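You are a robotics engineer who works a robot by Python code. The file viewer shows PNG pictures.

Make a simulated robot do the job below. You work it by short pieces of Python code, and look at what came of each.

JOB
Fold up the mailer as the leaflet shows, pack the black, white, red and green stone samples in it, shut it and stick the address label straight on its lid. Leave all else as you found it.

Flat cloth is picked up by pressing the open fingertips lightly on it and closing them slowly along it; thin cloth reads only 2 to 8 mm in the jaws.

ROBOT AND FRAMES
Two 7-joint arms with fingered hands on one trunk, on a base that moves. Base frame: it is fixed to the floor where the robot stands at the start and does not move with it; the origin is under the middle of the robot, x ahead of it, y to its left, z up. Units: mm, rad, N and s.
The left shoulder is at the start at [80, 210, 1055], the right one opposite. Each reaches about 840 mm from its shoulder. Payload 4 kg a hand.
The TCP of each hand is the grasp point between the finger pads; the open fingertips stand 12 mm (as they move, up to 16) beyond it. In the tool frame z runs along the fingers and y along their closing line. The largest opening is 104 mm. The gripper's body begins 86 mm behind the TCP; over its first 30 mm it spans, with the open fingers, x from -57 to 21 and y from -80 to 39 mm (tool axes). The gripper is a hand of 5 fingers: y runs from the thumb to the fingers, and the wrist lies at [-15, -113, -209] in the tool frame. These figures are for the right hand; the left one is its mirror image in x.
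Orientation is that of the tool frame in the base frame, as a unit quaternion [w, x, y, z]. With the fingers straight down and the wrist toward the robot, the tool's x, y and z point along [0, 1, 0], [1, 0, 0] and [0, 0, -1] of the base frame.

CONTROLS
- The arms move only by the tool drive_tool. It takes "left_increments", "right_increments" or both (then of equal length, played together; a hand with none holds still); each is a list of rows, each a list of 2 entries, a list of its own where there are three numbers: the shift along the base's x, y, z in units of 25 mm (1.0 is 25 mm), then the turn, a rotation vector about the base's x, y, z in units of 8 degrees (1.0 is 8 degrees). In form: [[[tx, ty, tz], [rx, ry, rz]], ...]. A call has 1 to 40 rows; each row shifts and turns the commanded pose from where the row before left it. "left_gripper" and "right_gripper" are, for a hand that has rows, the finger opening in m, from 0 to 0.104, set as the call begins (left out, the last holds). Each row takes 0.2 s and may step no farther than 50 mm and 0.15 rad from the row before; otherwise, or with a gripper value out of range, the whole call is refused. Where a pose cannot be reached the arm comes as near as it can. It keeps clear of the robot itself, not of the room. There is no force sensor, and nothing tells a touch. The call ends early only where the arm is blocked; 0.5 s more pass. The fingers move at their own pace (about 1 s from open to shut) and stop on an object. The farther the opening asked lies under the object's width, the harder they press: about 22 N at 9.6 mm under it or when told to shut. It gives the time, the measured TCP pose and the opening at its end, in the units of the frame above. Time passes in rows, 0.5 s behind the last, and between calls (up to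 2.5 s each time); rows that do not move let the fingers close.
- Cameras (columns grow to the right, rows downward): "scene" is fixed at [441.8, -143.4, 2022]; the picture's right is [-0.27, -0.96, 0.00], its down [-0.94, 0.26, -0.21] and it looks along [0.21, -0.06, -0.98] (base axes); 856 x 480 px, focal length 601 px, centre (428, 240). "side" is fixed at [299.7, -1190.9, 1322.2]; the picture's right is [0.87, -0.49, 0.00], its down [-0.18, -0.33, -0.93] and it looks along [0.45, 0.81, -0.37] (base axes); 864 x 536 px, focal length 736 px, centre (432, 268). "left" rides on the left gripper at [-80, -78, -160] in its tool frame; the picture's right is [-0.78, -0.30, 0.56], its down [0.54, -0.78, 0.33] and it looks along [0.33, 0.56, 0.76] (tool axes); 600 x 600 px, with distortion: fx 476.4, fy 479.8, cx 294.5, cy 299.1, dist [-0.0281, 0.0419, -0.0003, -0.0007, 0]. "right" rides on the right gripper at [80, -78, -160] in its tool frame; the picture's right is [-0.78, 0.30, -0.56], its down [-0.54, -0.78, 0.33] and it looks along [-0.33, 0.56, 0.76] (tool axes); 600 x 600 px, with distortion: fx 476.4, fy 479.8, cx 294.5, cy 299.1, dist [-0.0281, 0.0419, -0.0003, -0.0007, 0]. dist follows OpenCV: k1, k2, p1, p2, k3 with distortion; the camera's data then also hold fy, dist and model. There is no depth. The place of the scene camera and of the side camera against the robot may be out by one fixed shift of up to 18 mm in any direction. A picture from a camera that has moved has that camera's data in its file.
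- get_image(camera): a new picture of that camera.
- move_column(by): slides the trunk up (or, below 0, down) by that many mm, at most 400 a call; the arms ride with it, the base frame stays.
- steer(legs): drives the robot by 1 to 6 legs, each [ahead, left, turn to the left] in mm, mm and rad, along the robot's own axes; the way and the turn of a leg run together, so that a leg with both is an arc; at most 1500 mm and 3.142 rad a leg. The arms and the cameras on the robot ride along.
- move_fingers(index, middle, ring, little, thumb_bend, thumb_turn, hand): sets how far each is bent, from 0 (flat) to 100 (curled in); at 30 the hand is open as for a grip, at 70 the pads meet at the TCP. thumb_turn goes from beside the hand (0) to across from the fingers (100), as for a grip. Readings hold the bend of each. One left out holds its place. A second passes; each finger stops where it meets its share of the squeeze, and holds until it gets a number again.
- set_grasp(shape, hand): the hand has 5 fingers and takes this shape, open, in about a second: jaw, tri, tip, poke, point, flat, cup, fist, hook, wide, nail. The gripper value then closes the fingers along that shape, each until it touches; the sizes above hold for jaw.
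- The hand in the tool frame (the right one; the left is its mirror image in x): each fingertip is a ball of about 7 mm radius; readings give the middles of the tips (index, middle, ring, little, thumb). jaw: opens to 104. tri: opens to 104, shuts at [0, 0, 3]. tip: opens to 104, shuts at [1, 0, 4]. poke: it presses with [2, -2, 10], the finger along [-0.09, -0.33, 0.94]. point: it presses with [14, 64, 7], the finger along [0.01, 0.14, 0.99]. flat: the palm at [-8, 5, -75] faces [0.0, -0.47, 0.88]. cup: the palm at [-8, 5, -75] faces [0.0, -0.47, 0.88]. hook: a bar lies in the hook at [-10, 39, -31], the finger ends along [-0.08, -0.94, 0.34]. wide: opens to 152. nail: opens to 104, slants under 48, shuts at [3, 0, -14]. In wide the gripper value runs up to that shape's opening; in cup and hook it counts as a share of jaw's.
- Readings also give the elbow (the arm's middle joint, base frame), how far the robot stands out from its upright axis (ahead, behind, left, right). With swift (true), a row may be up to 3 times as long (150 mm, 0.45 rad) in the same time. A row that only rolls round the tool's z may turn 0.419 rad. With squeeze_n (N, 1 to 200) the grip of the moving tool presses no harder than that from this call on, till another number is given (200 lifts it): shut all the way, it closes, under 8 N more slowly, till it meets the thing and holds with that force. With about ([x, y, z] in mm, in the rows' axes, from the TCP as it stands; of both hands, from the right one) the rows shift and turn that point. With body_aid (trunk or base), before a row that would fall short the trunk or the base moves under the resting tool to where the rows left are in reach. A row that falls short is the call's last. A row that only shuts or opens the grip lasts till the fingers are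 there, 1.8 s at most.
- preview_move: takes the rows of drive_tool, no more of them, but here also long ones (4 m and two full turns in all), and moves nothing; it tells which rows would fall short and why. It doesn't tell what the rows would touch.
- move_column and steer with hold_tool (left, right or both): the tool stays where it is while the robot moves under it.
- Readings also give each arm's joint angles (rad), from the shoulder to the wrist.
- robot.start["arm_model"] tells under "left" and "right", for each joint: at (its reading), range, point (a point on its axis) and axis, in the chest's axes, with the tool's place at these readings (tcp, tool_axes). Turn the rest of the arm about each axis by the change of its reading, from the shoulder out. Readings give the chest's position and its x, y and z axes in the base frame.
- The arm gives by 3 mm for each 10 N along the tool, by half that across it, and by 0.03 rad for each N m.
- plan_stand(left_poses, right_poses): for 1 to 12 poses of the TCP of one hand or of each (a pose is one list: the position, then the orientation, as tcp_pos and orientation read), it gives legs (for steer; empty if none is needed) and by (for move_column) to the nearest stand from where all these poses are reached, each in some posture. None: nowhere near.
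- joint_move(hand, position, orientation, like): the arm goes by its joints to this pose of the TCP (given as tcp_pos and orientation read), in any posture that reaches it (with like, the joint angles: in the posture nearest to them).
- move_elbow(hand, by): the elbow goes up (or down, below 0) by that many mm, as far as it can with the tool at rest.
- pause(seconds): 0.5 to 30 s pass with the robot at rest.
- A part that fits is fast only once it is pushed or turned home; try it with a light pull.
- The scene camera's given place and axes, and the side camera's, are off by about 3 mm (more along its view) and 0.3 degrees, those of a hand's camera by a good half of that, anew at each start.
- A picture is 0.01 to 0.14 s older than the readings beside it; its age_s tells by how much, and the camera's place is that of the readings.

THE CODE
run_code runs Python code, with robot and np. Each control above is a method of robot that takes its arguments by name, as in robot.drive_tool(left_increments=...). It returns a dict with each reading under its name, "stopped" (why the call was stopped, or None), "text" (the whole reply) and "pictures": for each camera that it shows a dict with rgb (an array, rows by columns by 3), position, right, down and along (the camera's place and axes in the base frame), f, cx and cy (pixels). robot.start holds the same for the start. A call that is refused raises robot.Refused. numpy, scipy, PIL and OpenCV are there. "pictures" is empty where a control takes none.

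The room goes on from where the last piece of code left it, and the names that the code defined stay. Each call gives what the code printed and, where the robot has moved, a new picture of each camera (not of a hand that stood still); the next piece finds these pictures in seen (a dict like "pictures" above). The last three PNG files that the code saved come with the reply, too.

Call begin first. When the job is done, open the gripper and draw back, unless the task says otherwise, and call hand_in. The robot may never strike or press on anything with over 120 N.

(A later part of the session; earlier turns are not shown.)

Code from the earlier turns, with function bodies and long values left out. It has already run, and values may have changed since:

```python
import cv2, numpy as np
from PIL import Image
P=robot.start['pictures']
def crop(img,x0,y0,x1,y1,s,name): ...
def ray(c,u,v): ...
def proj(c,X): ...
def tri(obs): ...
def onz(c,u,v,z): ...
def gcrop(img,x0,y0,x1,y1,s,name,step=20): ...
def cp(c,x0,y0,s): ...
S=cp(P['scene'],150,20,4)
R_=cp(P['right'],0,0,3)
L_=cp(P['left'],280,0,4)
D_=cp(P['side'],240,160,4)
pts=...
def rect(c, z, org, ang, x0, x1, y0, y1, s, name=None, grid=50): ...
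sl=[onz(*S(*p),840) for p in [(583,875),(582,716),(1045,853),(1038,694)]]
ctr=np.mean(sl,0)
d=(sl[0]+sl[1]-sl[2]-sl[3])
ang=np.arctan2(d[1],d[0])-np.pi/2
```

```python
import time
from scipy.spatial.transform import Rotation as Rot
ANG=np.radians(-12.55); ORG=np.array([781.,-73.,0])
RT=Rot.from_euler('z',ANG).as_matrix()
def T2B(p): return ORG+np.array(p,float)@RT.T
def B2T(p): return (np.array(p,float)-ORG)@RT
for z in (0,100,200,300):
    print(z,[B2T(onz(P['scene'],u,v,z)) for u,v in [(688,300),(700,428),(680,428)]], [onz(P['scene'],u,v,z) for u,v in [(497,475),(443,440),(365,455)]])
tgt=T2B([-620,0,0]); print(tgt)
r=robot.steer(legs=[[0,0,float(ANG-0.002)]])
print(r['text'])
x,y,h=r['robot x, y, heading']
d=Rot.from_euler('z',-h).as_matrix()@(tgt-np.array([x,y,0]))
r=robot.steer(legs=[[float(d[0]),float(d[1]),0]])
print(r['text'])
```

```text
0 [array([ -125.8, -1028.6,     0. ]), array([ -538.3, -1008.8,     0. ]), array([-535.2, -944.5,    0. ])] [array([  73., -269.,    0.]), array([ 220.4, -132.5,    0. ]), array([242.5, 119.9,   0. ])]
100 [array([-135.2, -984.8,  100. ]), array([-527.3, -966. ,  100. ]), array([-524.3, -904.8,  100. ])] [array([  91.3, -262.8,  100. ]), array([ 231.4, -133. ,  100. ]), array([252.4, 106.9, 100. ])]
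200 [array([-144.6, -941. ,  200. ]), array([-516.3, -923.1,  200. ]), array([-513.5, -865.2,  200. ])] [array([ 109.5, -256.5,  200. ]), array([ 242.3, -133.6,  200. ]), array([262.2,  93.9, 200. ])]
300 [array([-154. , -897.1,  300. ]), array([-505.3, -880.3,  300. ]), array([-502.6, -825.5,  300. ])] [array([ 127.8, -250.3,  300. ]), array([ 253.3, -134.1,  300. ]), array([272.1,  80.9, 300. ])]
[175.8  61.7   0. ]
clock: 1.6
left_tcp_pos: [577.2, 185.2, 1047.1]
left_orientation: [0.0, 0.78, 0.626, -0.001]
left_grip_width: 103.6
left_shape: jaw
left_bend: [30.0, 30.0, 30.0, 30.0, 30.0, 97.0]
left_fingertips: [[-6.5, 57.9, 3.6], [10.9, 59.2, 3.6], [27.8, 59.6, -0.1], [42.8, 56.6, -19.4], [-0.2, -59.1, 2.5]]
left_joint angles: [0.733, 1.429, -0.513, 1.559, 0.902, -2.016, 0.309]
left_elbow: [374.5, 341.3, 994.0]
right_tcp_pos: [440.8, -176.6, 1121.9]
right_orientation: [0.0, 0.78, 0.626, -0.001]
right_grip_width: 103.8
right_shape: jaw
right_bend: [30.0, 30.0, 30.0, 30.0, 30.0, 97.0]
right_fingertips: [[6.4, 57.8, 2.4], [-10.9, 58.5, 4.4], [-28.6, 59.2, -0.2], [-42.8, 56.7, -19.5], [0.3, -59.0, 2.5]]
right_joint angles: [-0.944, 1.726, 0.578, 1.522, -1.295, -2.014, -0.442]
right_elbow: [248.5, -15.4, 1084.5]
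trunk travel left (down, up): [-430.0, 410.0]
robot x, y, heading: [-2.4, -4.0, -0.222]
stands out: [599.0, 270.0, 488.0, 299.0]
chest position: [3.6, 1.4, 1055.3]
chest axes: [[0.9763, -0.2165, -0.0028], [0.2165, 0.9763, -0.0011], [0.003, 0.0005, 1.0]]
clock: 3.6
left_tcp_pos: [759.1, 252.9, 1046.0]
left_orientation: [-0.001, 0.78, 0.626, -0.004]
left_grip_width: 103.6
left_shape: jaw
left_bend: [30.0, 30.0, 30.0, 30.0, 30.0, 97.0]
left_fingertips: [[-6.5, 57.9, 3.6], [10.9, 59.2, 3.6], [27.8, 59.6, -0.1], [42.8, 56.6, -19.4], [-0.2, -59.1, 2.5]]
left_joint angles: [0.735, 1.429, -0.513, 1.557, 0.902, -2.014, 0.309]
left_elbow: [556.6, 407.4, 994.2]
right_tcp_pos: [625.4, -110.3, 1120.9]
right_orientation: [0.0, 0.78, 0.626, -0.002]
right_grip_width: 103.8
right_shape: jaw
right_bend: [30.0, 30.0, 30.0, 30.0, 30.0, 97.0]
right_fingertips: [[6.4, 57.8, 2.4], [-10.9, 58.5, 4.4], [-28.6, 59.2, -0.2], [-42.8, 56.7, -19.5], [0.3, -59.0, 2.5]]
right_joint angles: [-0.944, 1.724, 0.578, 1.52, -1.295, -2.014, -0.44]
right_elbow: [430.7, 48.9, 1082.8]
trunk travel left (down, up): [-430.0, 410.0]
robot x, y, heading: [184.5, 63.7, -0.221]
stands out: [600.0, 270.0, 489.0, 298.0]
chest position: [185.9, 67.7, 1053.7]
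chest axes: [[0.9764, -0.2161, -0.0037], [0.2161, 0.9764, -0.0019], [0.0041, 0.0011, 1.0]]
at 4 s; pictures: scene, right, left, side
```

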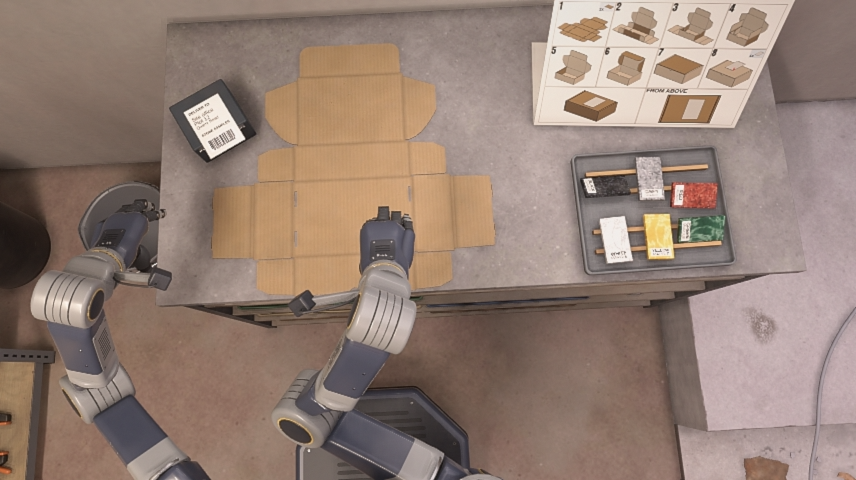

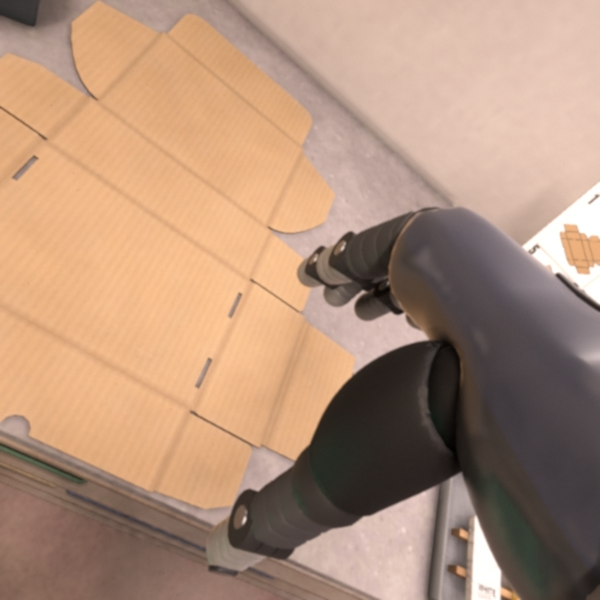

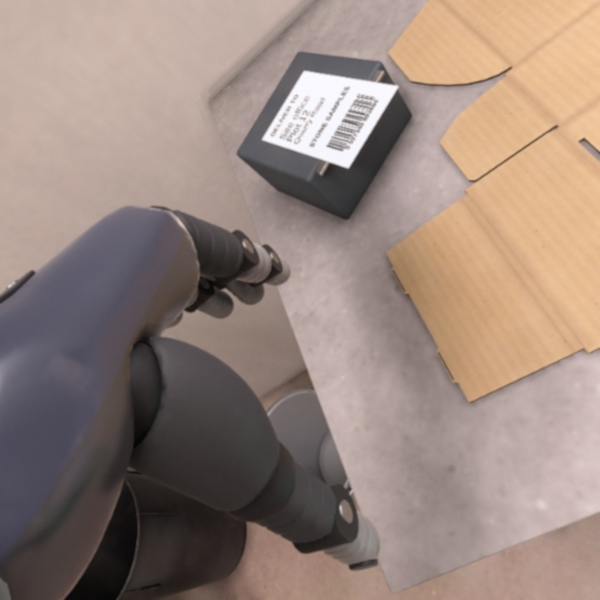

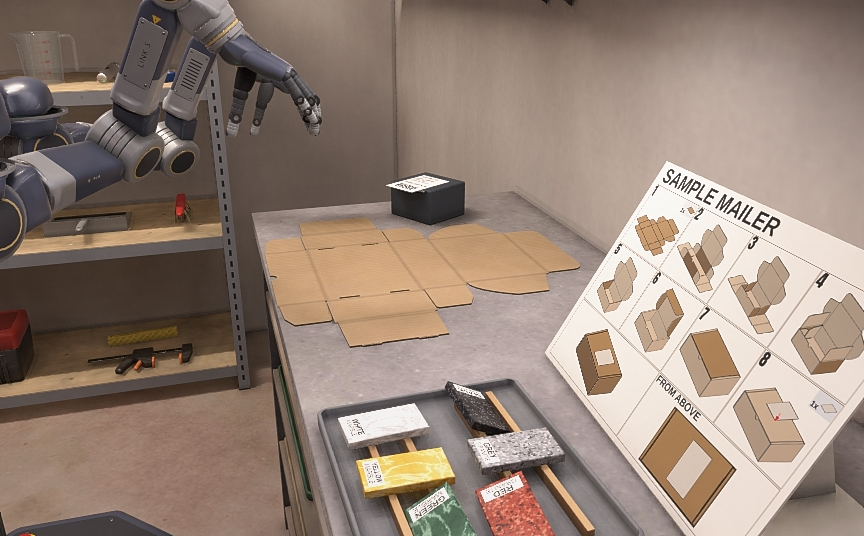

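```python
from scipy.optimize import least_squares
AM=robot.start['arm_model']
ST=dict(r)
def q2R(q): return Rot.from_quat([q[1],q[2],q[3],q[0]]).as_matrix()
def R2q(R):
    q=Rot.from_matrix(R).as_quat(); return [float(q[3]),float(q[0]),float(q[1]),float(q[2])]
def orth(M):
    U,_,Vt=np.linalg.svd(M); return U@Vt
def fk_chest(h,q):
    m=AM[h];R=np.eye(3);t=np.zeros(3);pts=[]
    for i in range(7):
        a=np.array(m['axis'][i]);a=a/np.linalg.norm(a);p=np.array(m['point'][i])
        pts.append(R@p+t)
        Ri=Rot.from_rotvec(a*(q[i]-m['at'][i])).as_matrix()
        t=R@(p-Ri@p)+t;R=R@Ri
    return R@np.array(m['tcp'])+t,R@orth(np.array(m['tool_axes']).T),np.array(pts)
def chest(st=None):
    st=st or ST
    return np.array(st['chest position']),orth(np.array(st['chest axes']))
def fk(h,q,ch=None):
    c,Rc=ch or chest();p,R,pts=fk_chest(h,q)
    return c+Rc@p,Rc@R,c+pts@Rc.T
for h in ('left','right'):
    p,R,pts=fk(h,ST[h+'_joint angles']);print(p,ST[h+'_tcp_pos'],np.round(R2q(R),3),pts[3],ST[h+'_elbow'])
print([B2T(onz(seen['scene'],u,v,z)) for u,v,z in [(415,387,200),(415,387,300),(468,430,250)]],B2T([184.5,63.7,0]))
for h in ('left','right'):
    print(h,fk_chest(h,np.zeros(7))[2],fk_chest(h,np.zeros(7))[0]); print(np.round(fk_chest(h,np.zeros(7))[1],2).tolist())
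```

```text
[ 625.2  475.4 1050.4] [759.1, 252.9, 1046.0] [0.  0.6 0.8 0. ] [379.2 533.9 997.1] [556.6, 407.4, 994.2]
[ 656.1   89.9 1124.5] [625.4, -110.3, 1120.9] [0.  0.6 0.8 0. ] [ 415.7  156.5 1084.8] [430.7, 48.9, 1082.8]
[array([-359.9, -102. ,  200. ]), array([-357.5, -104.2,  300. ]), array([-483.8, -247.2,  250. ])] [-612.     3.8    0. ]
left [[  77.   208.4   70.6]
 [  77.2  208.5    0.6]
 [  77.4  208.6  -89.3]
 [  58.   209.  -299.4]
 [  78.3  209.1 -395.4]
 [  78.9  209.4 -599.4]
 [  79.1  209.5 -669.4]] [  44.3  194.8 -834.8]
[[-0.0, 0.8, -0.6], [1.0, 0.0, 0.0], [0.0, -0.6, -0.8]]
right [[  77.  -211.6   70. ]
 [  77.2 -211.5   -0. ]
 [  77.4 -211.4  -90. ]
 [  58.1 -211.1 -300.1]
 [  78.4 -210.9 -396. ]
 [  78.9 -210.7 -600. ]
 [  79.  -210.6 -669.9]] [  44.2 -195.4 -835.4]
[[0.0, 0.8, -0.6], [1.0, 0.0, 0.0], [0.0, -0.6, -0.8]]
at 4 s; pictures: none, as the robot has not moved
```

```python
def chest(st=None):
    st=st or ST
    return np.array(st['chest position']),orth(np.array(st['chest axes']).T)
for h in ('left','right'):
    p,R,pts=fk(h,ST[h+'_joint angles']);print(p,ST[h+'_tcp_pos'],np.round(R2q(R),3).tolist(),pts[3],ST[h+'_elbow'])
HS=('left','right')
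R0=np.array([[0,1,0],[1,0,0],[0,0,-1.]]).T   # tool axes as columns in table frame, fingers down, wrist to robot
def Rx(a): return Rot.from_euler('x',a,degrees=True).as_matrix()
def Ry(a): return Rot.from_euler('y',a,degrees=True).as_matrix()
def Rz(a): return Rot.from_euler('z',a,degrees=True).as_matrix()
def ori(yaw=0,pitch=0,roll=0):
    # pitch>0: fingers swing toward tool +y (ahead); roll>0: fingers swing to the left; then yaw about z
    return Rz(yaw)@Rx(roll)@Ry(-pitch)@R0
def meas(h):
    return B2T(ST[h+'_tcp_pos']),RT.T@q2R(ST[h+'_orientation'])
CMD={h:meas(h) for h in HS}
def upd(r):
    for k,v in r.items():
        if k not in('pictures','text'): ST[k]=v
    return r
def tips(h):
    p,R=meas(h);return p+np.array(ST[h+'_fingertips'])@R.T
def ypr(R):
    e=Rot.from_matrix(R@R0.T).as_euler('ZXY',degrees=True);return np.array([e[0],-e[2],e[1]])
def show(hs=HS):
    for h in hs:
        p,R=meas(h)
        print(h,'p',p,'ypr',ypr(R),'err',p-CMD[h][0],'dR %.1f'%np.degrees(Rot.from_matrix(R@CMD[h][1].T).magnitude()),'w',ST[h+'_grip_width'],'q',np.round(ST[h+'_joint angles'],2).tolist())
def sync(hs=HS):
    for h in hs: CMD[h]=meas(h)
def interp(a,b,n):
    (p0,Ra),(p1,Rb)=a,b;rv=Rot.from_matrix(Rb@Ra.T).as_rotvec()
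    return [(p0+(p1-p0)*(i+1)/n,Rot.from_rotvec(rv*(i+1)/n).as_matrix()@Ra) for i in range(n)]
def nsteps(a,b,step,rstep):
    return max(1,int(np.ceil(np.linalg.norm(a[0]-b[0])/step-1e-6)),int(np.ceil(np.degrees(Rot.from_matrix(b[1]@a[1].T).magnitude())/rstep-1e-6)))
def torows(start,poses):
    rows=[];p,R=start
    for p1,R1 in poses:
        rows.append([(RT@(p1-p)/25).tolist(),(RT@Rot.from_matrix(R1@R.T).as_rotvec()/np.radians(8)).tolist()]);p,R=p1,R1
    return rows
def play(paths,grip=None,quiet=False,**kw):
    n=max(len(v) for v in paths.values())
    paths={h:list(v)+[v[-1]]*(n-len(v)) for h,v in paths.items()}
    for i in range(0,n,40):
        a=dict(kw)
        for h,v in paths.items():
            a[h+'_increments']=torows(CMD[h],v[i:i+40])
            if grip and h in grip and i==0: a[h+'_gripper']=grip[h]/1000.
        r=upd(robot.drive_tool(**a))
        for h,v in paths.items(): CMD[h]=v[i:i+40][-1]
        if r['stopped']:
            print('STOPPED',r['stopped']); show(list(paths)); sync(list(paths)); return False
    if not quiet: show(list(paths))
    return True
def mkpath(wps,step=25,rstep=6):
    # wps: list of dict hand->(p,R or None)
    hs=set(h for w in wps for h in w);cur={h:CMD[h] for h in hs};out={h:[] for h in hs}
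    for w in wps:
        nx={h:((np.array(w[h][0],float) if w[h][0] is not None else cur[h][0],w[h][1] if w[h][1] is not None else cur[h][1]) if h in w else cur[h]) for h in hs}
        n=max(nsteps(cur[h],nx[h],w.get('_s',step) if False else step,rstep) for h in hs)
        for h in hs: out[h]+=interp(cur[h],nx[h],n)
        cur=nx
    return out
def go(h,p=None,R=None,step=25,rstep=6,grip=None,**kw):
    return play(mkpath([{h:(p,R)}],step,rstep),grip=None if grip is None else {h:grip},**kw)
def gos(wps,step=25,rstep=6,**kw): return play(mkpath(wps,step,rstep),**kw)
def rel(h,d,**kw): return go(h,CMD[h][0]+np.array(d,float),None,**kw)
def ik(h,p,R,q0,ch=None,wreg=1.0):
    pb=T2B(p);Rb=RT@R;rg=np.array(AM[h]['range'])
    def f(q):
        a,B,_=fk(h,q,ch);return np.r_[(a-pb),300*Rot.from_matrix(B@Rb.T).as_rotvec(),wreg*(q-q0)]
    s=least_squares(f,np.clip(q0,rg[:,0]+.02,rg[:,1]-.02),bounds=(rg[:,0]+.01,rg[:,1]-.01))
    return s.x,np.linalg.norm(s.fun[:6])
r=upd(robot.move_column(by=230)); print(r['text']); sync()
show()
```

```text
[ 756.2  251.9 1045.4] [759.1, 252.9, 1046.0] [0.0, 0.779, 0.627, -0.002] [557.4 408.8 993.6] [556.6, 407.4, 994.2]
[ 622.2 -110.5 1121.2] [625.4, -110.3, 1120.9] [-0.0, 0.78, 0.626, -0.002] [ 432.    51.3 1082.8] [430.7, 48.9, 1082.8]
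clock: 6.9
left_tcp_pos: [759.0, 252.0, 1273.8]
left_orientation: [-0.001, 0.78, 0.626, -0.002]
left_grip_width: 103.6
left_shape: jaw
left_bend: [30.0, 30.0, 30.0, 30.0, 30.0, 97.0]
left_fingertips: [[-6.5, 57.9, 3.6], [10.9, 59.2, 3.6], [27.8, 59.6, -0.1], [42.8, 56.6, -19.4], [-0.2, -59.1, 2.5]]
left_joint angles: [0.735, 1.433, -0.511, 1.555, 0.904, -2.016, 0.307]
left_elbow: [557.3, 407.6, 1225.2]
right_tcp_pos: [625.9, -109.7, 1351.4]
right_orientation: [0.0, 0.78, 0.626, -0.001]
right_grip_width: 103.8
right_shape: jaw
right_bend: [30.0, 30.0, 30.0, 30.0, 30.0, 97.0]
right_fingertips: [[6.4, 57.8, 2.4], [-10.9, 58.5, 4.4], [-28.6, 59.2, -0.2], [-42.8, 56.7, -19.5], [0.3, -59.0, 2.5]]
right_joint angles: [-0.944, 1.728, 0.574, 1.517, -1.293, -2.016, -0.436]
right_elbow: [431.0, 50.9, 1312.7]
trunk travel left (down, up): [-660.0, 180.0]
robot x, y, heading: [184.6, 63.7, -0.221]
stands out: [600.0, 270.0, 489.0, 298.0]
chest position: [185.7, 66.9, 1281.4]
chest axes: [[0.9764, -0.2161, -0.0029], [0.2161, 0.9764, -0.0015], [0.0031, 0.0009, 1.0]]
left p [ -92.1  312.5 1273.8] ypr [ 0.  -0.2 -0.1] err [0. 0. 0.] dR 0.0 w 103.6 q [0.74, 1.43, -0.51, 1.56, 0.9, -2.02, 0.31]
right p [-143.4  -69.5 1351.4] ypr [ 0.  -0.1 -0.1] err [0. 0. 0.] dR 0.0 w 103.8 q [-0.94, 1.73, 0.57, 1.52, -1.29, -2.02, -0.44]
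at 7 s; pictures: scene, right, left, side
```

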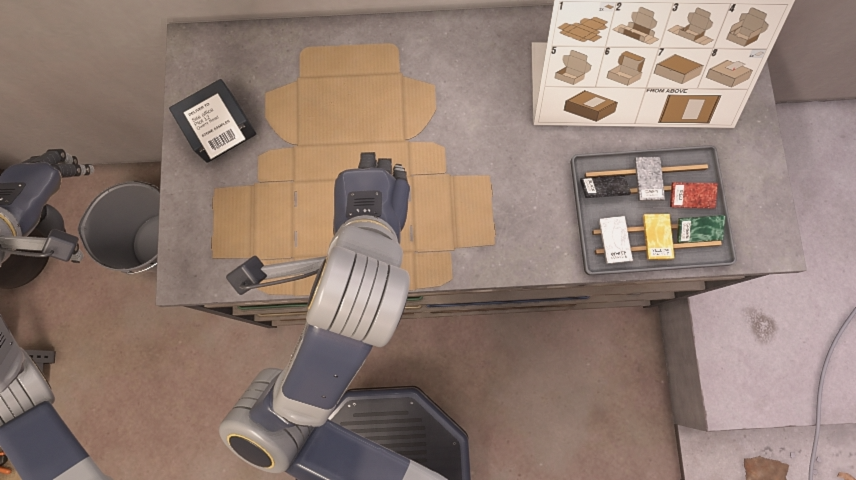

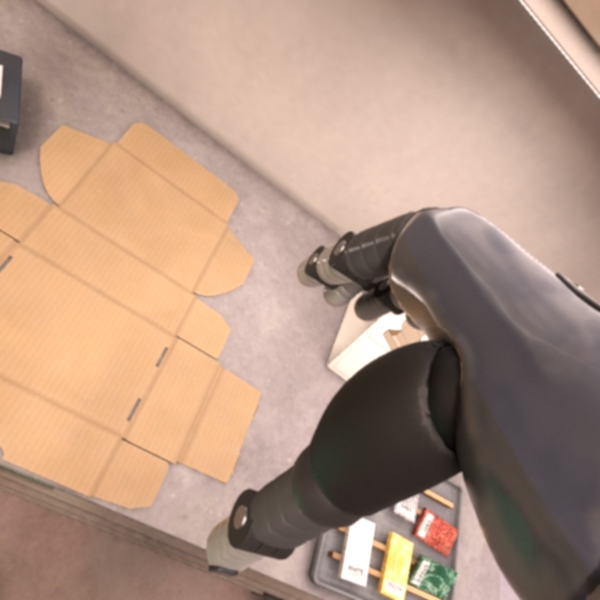

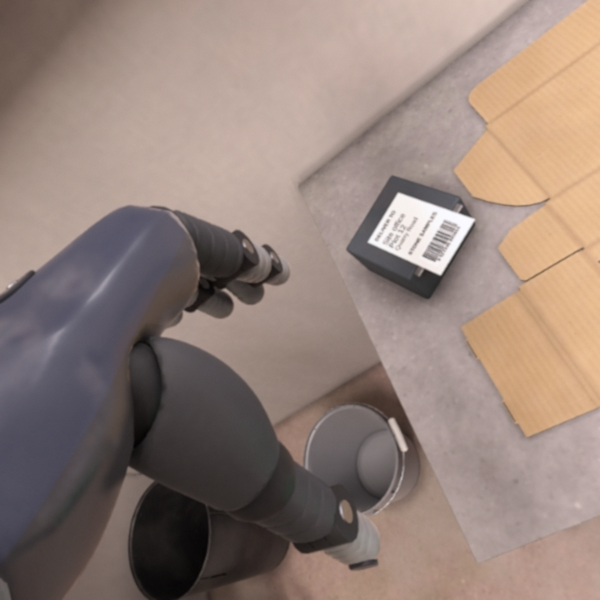

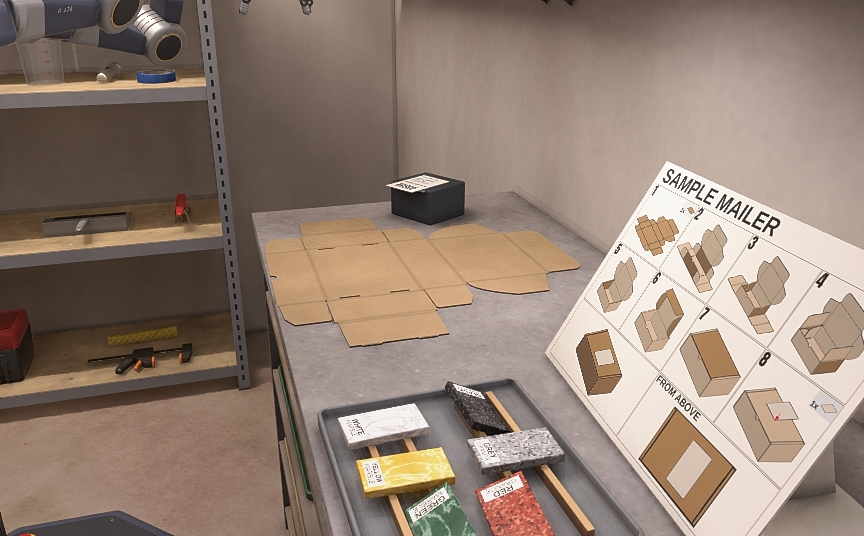

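```python
CAL=[dict(P),dict(seen)]
def jm(h,p,R,like=None):
    a=dict(hand=h,position=T2B(p).tolist(),orientation=R2q(RT@R))
    if like is not None: a['like']=[float(x) for x in like]
    r=upd(robot.joint_move(**a)); CMD[h]=(np.array(p,float),R)
    if r['stopped']: print('STOPPED',r['stopped']); sync([h])
    show([h])
q0=np.array([0.3,0.7,-0.5,1.6,0.5,-1.2,0.3])
for h,p in (('right',[-80,-200,1050]),('left',[-80,200,1050])):
    q,e=ik(h,p,ori(),q0);print(h,np.round(q,2).tolist(),e,B2T(fk(h,q)[2][3]))
    jm(h,p,ori(),q)
    print(B2T(ST[h+'_elbow']))
```

```text
right [0.48, 0.69, -0.58, 1.8, 0.29, -1.72, 0.26] 0.0027059809880073064 [-381.5 -295.9 1039.1]
right p [ -79.9 -200.4 1050.9] ypr [0.  0.1 0.3] err [ 0.1 -0.4  0.9] dR 0.3 w 103.8 q [0.48, 0.67, -0.58, 1.81, 0.29, -1.71, 0.25]
[-387.9 -295.4 1040.3]
left [0.46, 0.68, -0.59, 1.8, 0.27, -1.71, 0.28] 0.0027868521877848214 [-381.3  301.9 1041. ]
left p [ -79.2  199.4 1050.4] ypr [ 0.2  0.1 -0.1] err [ 0.8 -0.6  0.4] dR 0.2 w 103.6 q [0.46, 0.68, -0.61, 1.81, 0.28, -1.72, 0.3]
[-382.8  306.7 1041.8]
at 14 s; pictures: scene, right, left, side
```

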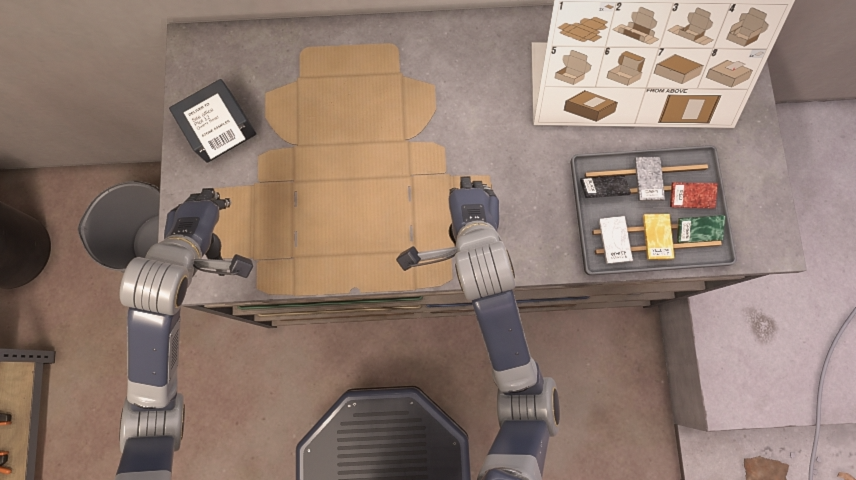

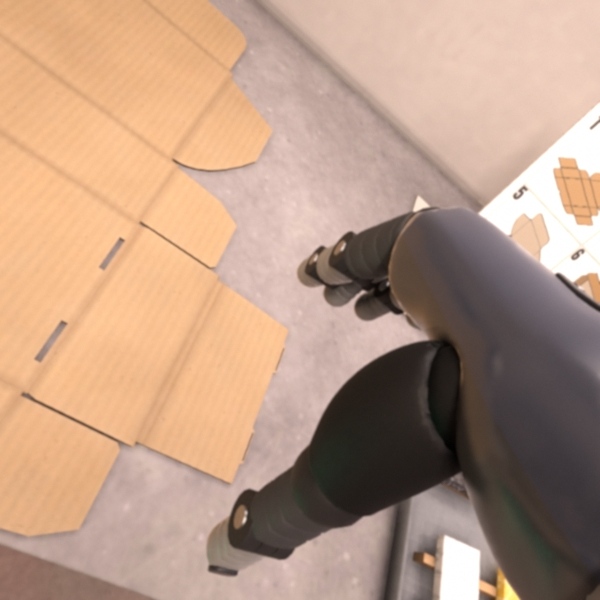

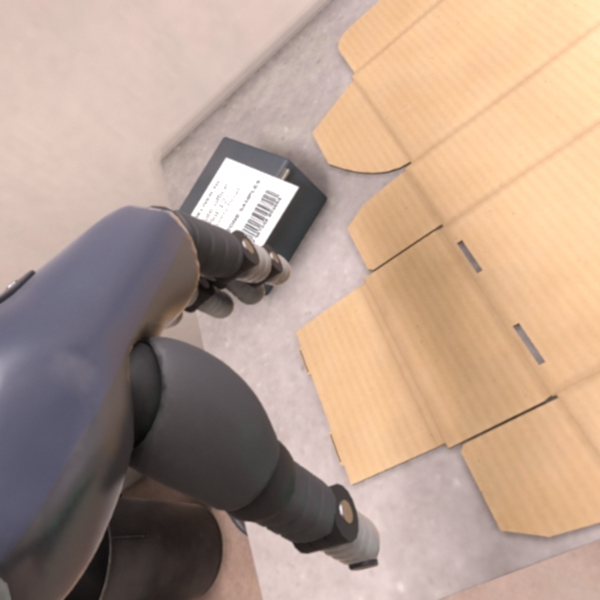

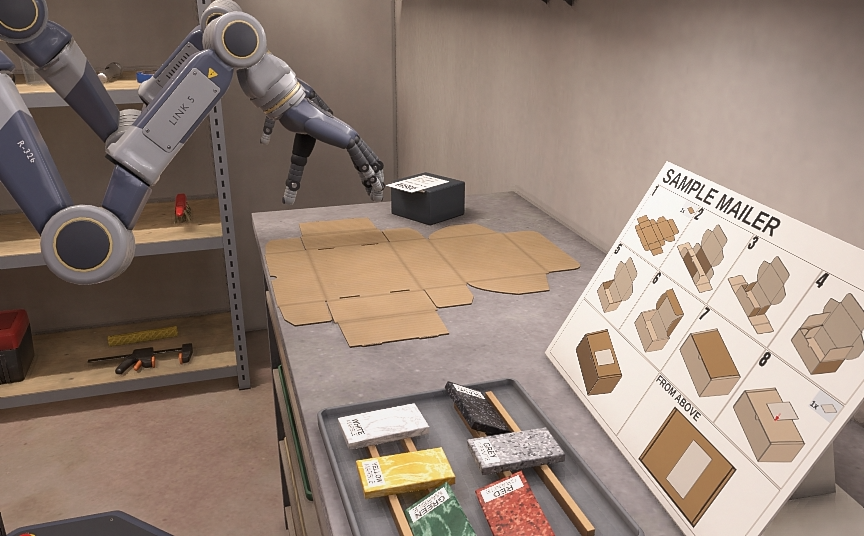

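```python
def img(cam):
    r=robot.get_image(camera=cam)
    return r['pictures'][cam]
VIEWS=[]
def addview(cam,c=None):
    VIEWS.append((cam,c if c is not None else img(cam)))
for d in CAL:
    for k in ('left','right'): addview(k,d[k])
for k in ('left','right'): addview(k,seen[k])
for (u,v,z,yaw,pit,rol) in [(-80,150,980,30,0,0),(-40,170,1000,45,-15,15),(0,170,960,0,0,15),(-80,250,1000,-25,10,0),(-80,250,1080,-30,-10,-10)]:
    gos([{'left':([u,v,z],ori(-yaw,pit,-rol)),'right':([u,-v,z],ori(yaw,pit,rol))}],step=30,rstep=7)
    addview('left');addview('right')
mont=np.vstack([np.hstack([cv2.resize(v[1]['rgb'],(300,300)) for v in VIEWS[6+i::2]]) for i in (0,1)])
Image.fromarray(mont).save('a.png')
```

```text
left p [-81.4 149.6 980.7] ypr [-30.1  -0.1   0. ] err [-1.4 -0.4  0.7] dR 0.1 w 103.6 q [0.5, 0.57, -0.67, 1.67, 0.54, -1.47, -0.2]
right p [ -78.8 -150.   979.9] ypr [29.9 -0.1  0.2] err [ 1.2 -0.  -0.1] dR 0.3 w 103.8 q [0.52, 0.56, -0.63, 1.66, 0.55, -1.48, -0.24]
left p [-39.9 168.6 999.9] ypr [-45.2 -15.2 -15.1] err [ 0.1 -1.4 -0.1] dR 0.4 w 103.6 q [0.35, 1.02, -0.57, 0.97, 0.94, -1.7, -0.5]
right p [ -38.8 -171.3  999.3] ypr [ 44.7 -15.3  15. ] err [ 1.2 -1.3 -0.7] dR 0.3 w 103.8 q [0.36, 1.02, -0.55, 0.97, 0.92, -1.71, -0.53]
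left p [ -0.4 168.7 961.3] ypr [  0.1  -0.  -14.9] err [-0.4 -1.3  1.3] dR 0.2 w 103.6 q [0.39, 0.64, -0.52, 1.39, 0.44, -1.26, 0.26]
right p [   1.1 -170.3  961.7] ypr [ 0.1  0.1 15. ] err [ 1.1 -0.3  1.7] dR 0.1 w 103.8 q [0.42, 0.65, -0.52, 1.38, 0.46, -1.26, 0.22]
left p [ -80.7  248.9 1001.2] ypr [25.3 10.   0.2] err [-0.7 -1.1  1.2] dR 0.3 w 103.6 q [0.47, 0.41, -0.64, 1.86, -0.22, -1.52, 0.59]
right p [ -78.9 -250.7 1001.3] ypr [-25.   10.2  -0. ] err [ 1.1 -0.7  1.3] dR 0.2 w 103.8 q [0.48, 0.4, -0.6, 1.86, -0.21, -1.48, 0.54]
left p [ -79.7  248.4 1082.3] ypr [ 29.9 -10.3   9.9] err [ 0.3 -1.6  2.3] dR 0.3 w 103.6 q [-0.18, 0.86, 0.17, 1.55, -0.57, -2.0, 0.18]
right p [ -81.6 -250.7 1079.5] ypr [-30.  -10.2 -10. ] err [-1.6 -0.7 -0.5] dR 0.2 w 103.8 q [-0.15, 0.85, 0.17, 1.56, -0.55, -1.99, 0.16]
at 23 s; pictures: scene, right, left, side, a.png
```

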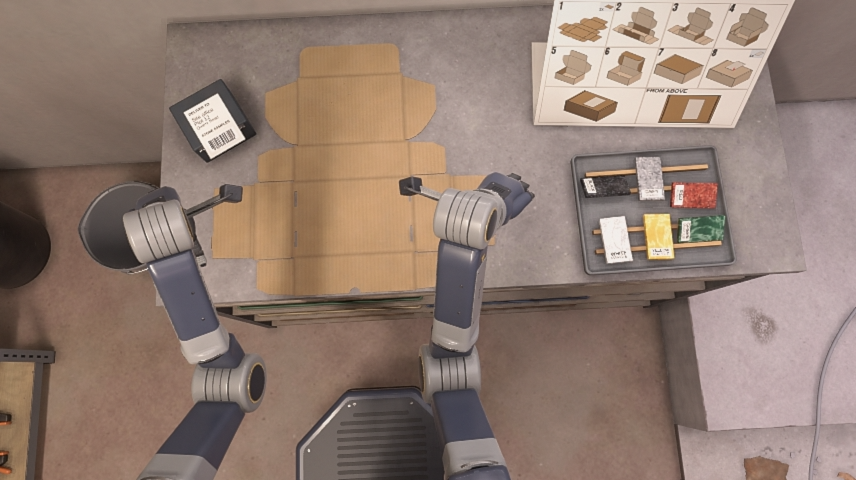

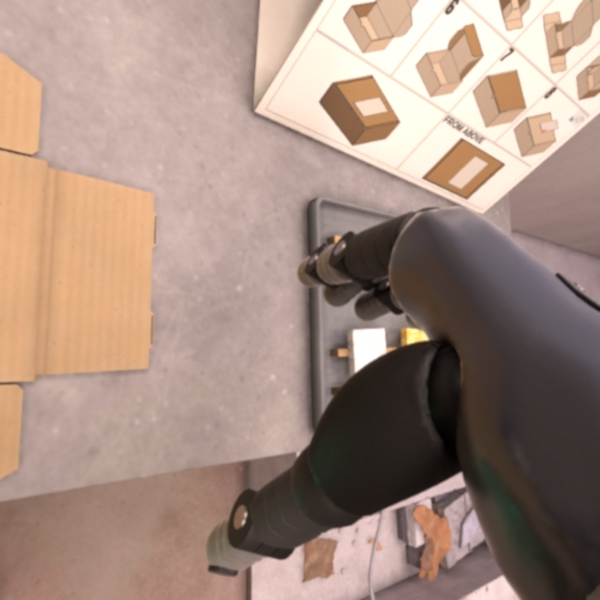

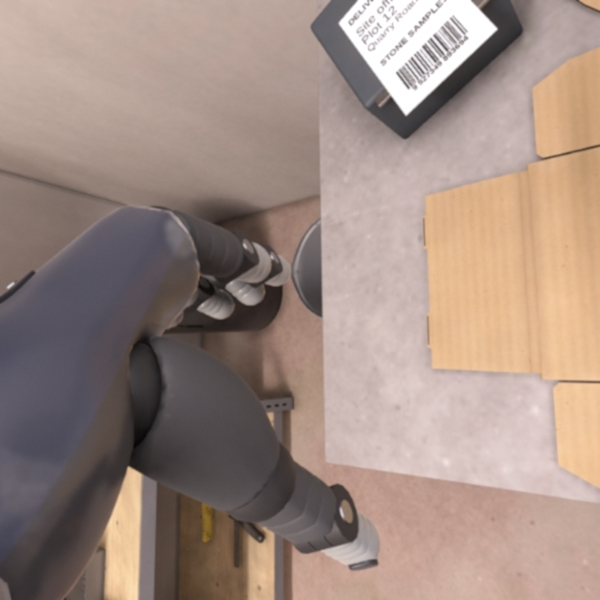

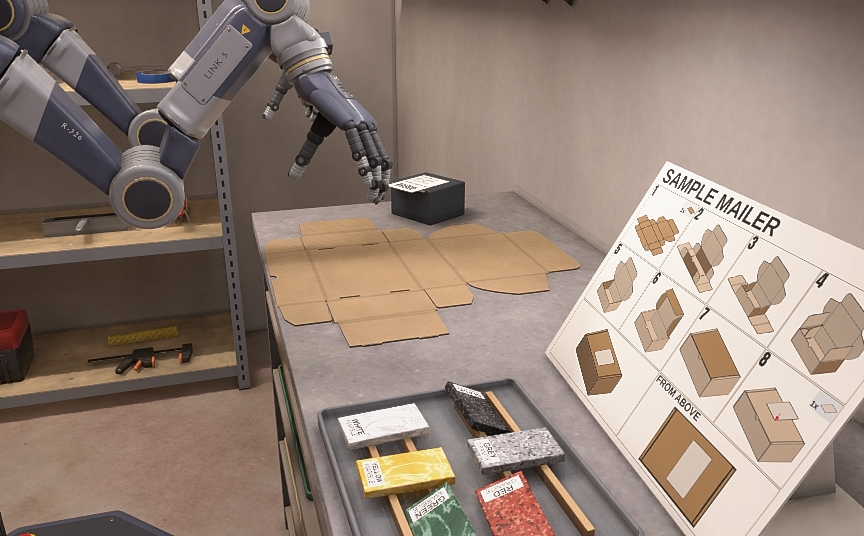

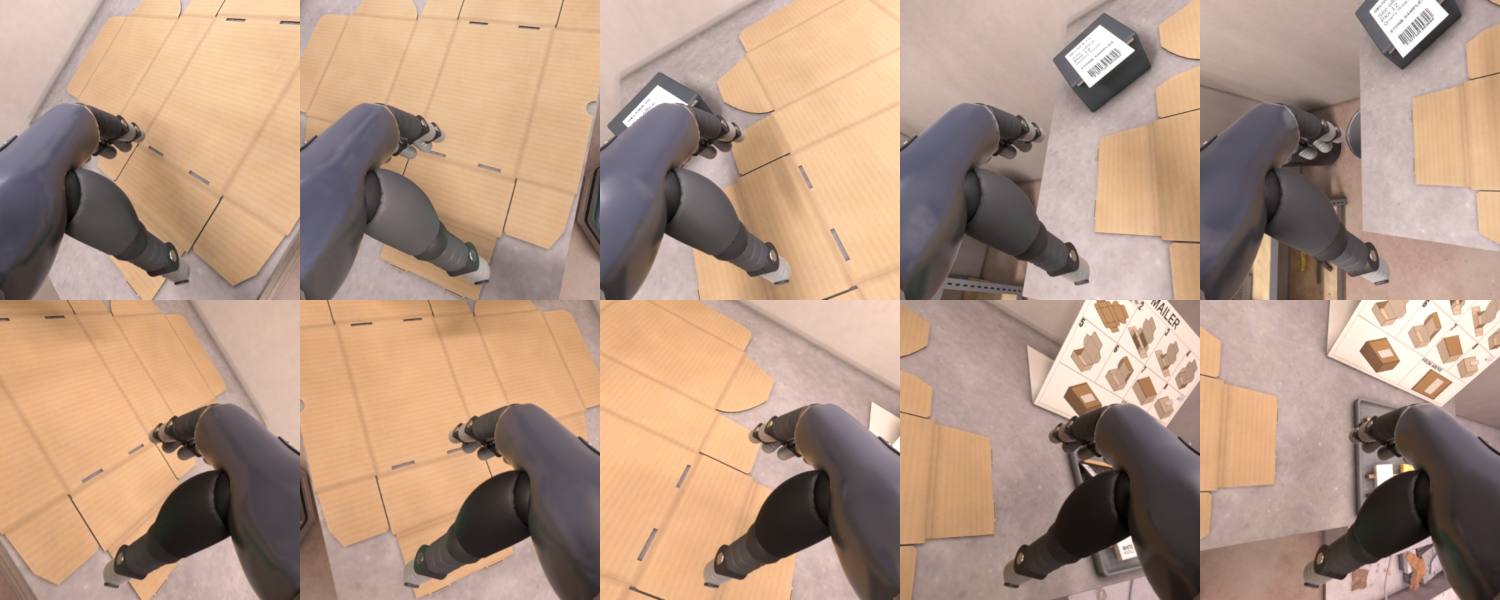

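```python
def rectT(c,z,x0,x1,y0,y1,s,name=None,grid=50): return rect(c,z,ORG,ANG,x0,x1,y0,y1,s,name,grid)
def feat(im):
    f=im.astype(np.float32);return (f[...,0]-f[...,2])/(f.sum(2)+30)
FP=[(42,116.5),(-42,116.5),(-73,283),(73,283),(-140,194),(138,194),(280,181),(225,181),(311,110),(375,100),(-82,197),(82,197),(158,118)]
FP=FP+[(u,-v) for u,v in FP]+[(-150,0)]
def patch(c,z,org,u,v,hw,s=3):
    return rect(c,z,org,ANG,u-hw,u+hw,v-hw,v+hw,s,None,0)
obs=[]
allv=VIEWS+[('side',P['side'])]
for j,(u,v) in enumerate(FP):
    X=np.array([ctr[0],ctr[1],840])+RT@np.array([u,v,0]);obs.append((-1,j,proj(P['scene'],X)[0]))
    t=feat(patch(P['scene'],840,ctr,u,v,22))
    for i,(cam,c) in enumerate(allv):
        z,org=(840,ctr) if cam=='side' else (853,ORG)
        pp=proj(c,np.array([org[0],org[1],z])+RT@np.array([u,v,0]))[0]
        H,W=c['rgb'].shape[:2]
        if not(25<pp[0]<W-25 and 25<pp[1]<H-25): continue
        g=feat(patch(c,z,org,u,v,34))
        m=cv2.matchTemplate(cv2.GaussianBlur(g,(0,0),2.5),cv2.GaussianBlur(t,(0,0),1),cv2.TM_CCOEFF_NORMED)
        _,mx,_,(ix,iy)=cv2.minMaxLoc(m)
        if mx<0.9 or min(ix,iy)<1 or max(ix,iy)>m.shape[0]-2: continue
        du=-(iy/3-12);dv=-(ix/3-12)
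        obs.append((i,j,proj(c,np.array([org[0],org[1],z])+RT@np.array([u+du,v+dv,0]))[0]))
print(len(obs),[sum(o[0]==i for o in obs) for i in range(len(allv))])
def corr(c,x):
    A=np.array([c['right'],c['down'],c['along']],float).T;A=orth(A)
    B=A@Rot.from_rotvec(x[3:6]).as_matrix();d=dict(c)
    d['position']=np.array(c['position'])+A@x[:3];d['right'],d['down'],d['along']=B.T;return d
names=['left','right','scene','side']
def res(x):
    cs={n:x[6*i:6*i+6]*np.r_[1,1,1,.001,.001,.001] for i,n in enumerate(names)};z=x[24];pts=x[25:].reshape(-1,2);out=[]
    cc={i:corr(c,cs[n]) for i,(n,c) in enumerate(allv)};cc[-1]=corr(P['scene'],cs['scene'])
    for i,j,pp in obs: out+=list((proj(cc[i],T2B([pts[j,0],pts[j,1],z]))[0]-pp)/(0.6 if i==-1 else 1.0))
    out+=list(x[0:3]/2)+list(x[3:6]/3.5)+list(x[6:9]/2)+list(x[9:12]/3.5)+list(x[15:18]/5)+list(x[21:24]/5)
    s1=cc[-1]['position']-P['scene']['position'];s2=cc[len(allv)-1]['position']-P['side']['position']
    out+=list((s1-s2)/4.5)+list(s1/12)
    return np.array(out)
x0=np.r_[np.zeros(24),853,np.array(FP,float).ravel()]
sol=least_squares(res,x0,loss='soft_l1');x=sol.x
print(x[:24].reshape(4,6),x[24],np.sqrt(np.mean(sol.fun[:2*len(obs)]**2)))
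print(np.c_[np.array(FP),x[25:].reshape(-1,2)-np.array(FP)])
```

```text
196 [4, 17, 9, 18, 13, 12, 8, 10, 7, 9, 8, 8, 7, 7, 6, 5, 21]
[[  1.6   2.7   0.6  -0.8   3.6  -0.9]
 [ -0.4   1.3   0.5   0.5  -2.7  -2.5]
 [ -6.7  -3.5 -17.9  -3.7   0.1  -4.7]
 [ -1.9 -21.6  -1.1  -4.2   0.9  -4.3]] 852.0844337047585 0.9057701043747366
[[  42.   116.5   -4.9    3.3]
 [ -42.   116.5   -5.3    2.9]
 [ -73.   283.    -5.2    3.2]
 [  73.   283.    -5.1    3.9]
 [-140.   194.    -4.7    2.9]
 [ 138.   194.    -5.     4.1]
 [ 280.   181.    -5.2    3.8]
 [ 225.   181.    -6.1    3.7]
 [ 311.   110.    -4.5    4.2]
 [ 375.   100.    -3.9    4.3]
 [ -82.   197.    -5.3    3.1]
 [  82.   197.    -5.5    4.1]
 [ 158.   118.    -4.5    4.9]
 [  42.  -116.5   -3.9    2.3]
 [ -42.  -116.5   -4.2    1.9]
 [ -73.  -283.    -2.9    0.8]
 [  73.  -283.    -2.8    1.7]
 [-140.  -194.    -3.3    0.6]
 [ 138.  -194.    -3.3    2.4]
 [ 280.  -181.    -2.9    3.7]
 [ 225.  -181.    -3.2    3.3]
 [ 311.  -110.    -2.8    3.6]
 [ 375.  -100.    -3.     3.7]
 [ -82.  -197.    -3.3    0.2]
 [  82.  -197.    -3.2    2.2]
 [ 158.  -118.    -3.3    1.5]
 [-150.     0.    -6.3    2.4]]
at 23 s; pictures: none, as the robot has not moved
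```

```python
CS={n:x[6*i:6*i+6]*np.r_[1,1,1,.001,.001,.001] for i,n in enumerate(names)}
oldCMD={h:(T2B(CMD[h][0]),RT@CMD[h][1]) for h in HS}
ORG=T2B([-4.4,2.4,0]);ANG=np.radians(-12.31);RT=Rot.from_euler('z',ANG).as_matrix()
CMD={h:(B2T(oldCMD[h][0]),RT.T@oldCMD[h][1]) for h in HS}
def C(n,c=None): return corr(c if c is not None else seen[n],CS[n])
def G(n): return C(n,img(n))
def pT(c,X): return proj(c,T2B(np.atleast_2d(X)))
def onzT(c,u,v,z): return B2T(onz(c,u,v,z))
def triT(obs):
    X,e=tri(obs);return B2T(X),e
def save(im,name): Image.fromarray(im).save(name)
P0={n:C(n,P[n]) for n in names}
rectT(P0['scene'],852,-200,480,-320,450,2,'a.png')
gos([{'right':([-60,-480,1090],ori(-20,10,0)),'left':([-80,200,1000],ori())}],step=30)
c=G('right');crop(c['rgb'],0,0,600,330,2.5,'b.png')
r=upd(robot.set_grasp(shape='nail',hand='left'));print(r['left_bend'],r['left_fingertips'],r['left_grip_width'])
for w in (60,48,40,30,20,10):
    play({'left':[CMD['left']]*3},grip={'left':w},quiet=True);print(w,ST['left_bend'],ST['left_fingertips'],ST['left_grip_width'])
```

```text
left p [ -79.9  199.9 1000.3] ypr [0.1 0.1 0.1] err [ 0.1 -0.1  0.3] dR 0.2 w 103.6 q [-0.2, 0.47, 0.26, 1.8, -0.08, -1.6, -0.09]
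right p [ -60.4 -479.2 1089.8] ypr [-20.2  10.2   0.2] err [-0.4  0.8 -0.2] dR 0.3 w 103.8 q [0.33, 0.83, 0.43, 1.55, -0.01, -1.54, -0.42]
[31.0, 92.0, 94.0, 93.0, 30.0, 97.0] [[-0.2, 58.2, 1.7], [9.1, -2.6, -45.4], [25.4, -7.1, -53.0], [37.7, -8.8, -56.1], [-0.2, -59.1, 2.5]] 98.0
60 [53.0, 94.0, 96.0, 97.0, 38.0, 100.0] [[0.1, 33.8, -4.4], [9.0, -4.7, -47.7], [24.7, -6.7, -56.0], [36.8, -7.9, -62.0], [0.4, -35.6, -5.6]] 60.1
48 [60.0, 93.0, 95.0, 96.0, 38.0, 100.0] [[-0.6, 31.1, -14.5], [9.1, -4.3, -46.5], [24.7, -6.7, -56.0], [36.8, -7.9, -62.0], [-0.6, -32.3, -14.0]] 47.9
40 [65.0, 93.0, 95.0, 96.0, 44.0, 100.0] [[-1.3, 27.2, -14.0], [9.1, -4.3, -46.5], [25.3, -6.1, -54.8], [36.8, -7.9, -62.0], [-2.0, -27.7, -15.4]] 39.0
30 [70.0, 93.0, 95.0, 96.0, 50.0, 100.0] [[-1.8, 21.8, -14.5], [9.1, -4.3, -46.5], [25.5, -6.4, -55.9], [37.2, -7.9, -61.7], [-1.8, -22.9, -15.0]] 30.5
20 [72.0, 93.0, 95.0, 96.0, 50.0, 100.0] [[-3.3, 17.1, -14.2], [9.1, -4.3, -46.5], [25.3, -6.3, -54.8], [36.2, -8.4, -61.7], [-1.5, -18.3, -15.1]] 19.4
10 [74.0, 93.0, 95.0, 96.0, 50.0, 100.0] [[-3.5, 11.6, -14.0], [9.1, -4.3, -46.5], [25.3, -6.3, -54.8], [36.2, -8.4, -61.7], [-2.5, -12.4, -15.9]] 9.6
at 35 s; pictures: scene, right, left, side, a.png, b.png
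```

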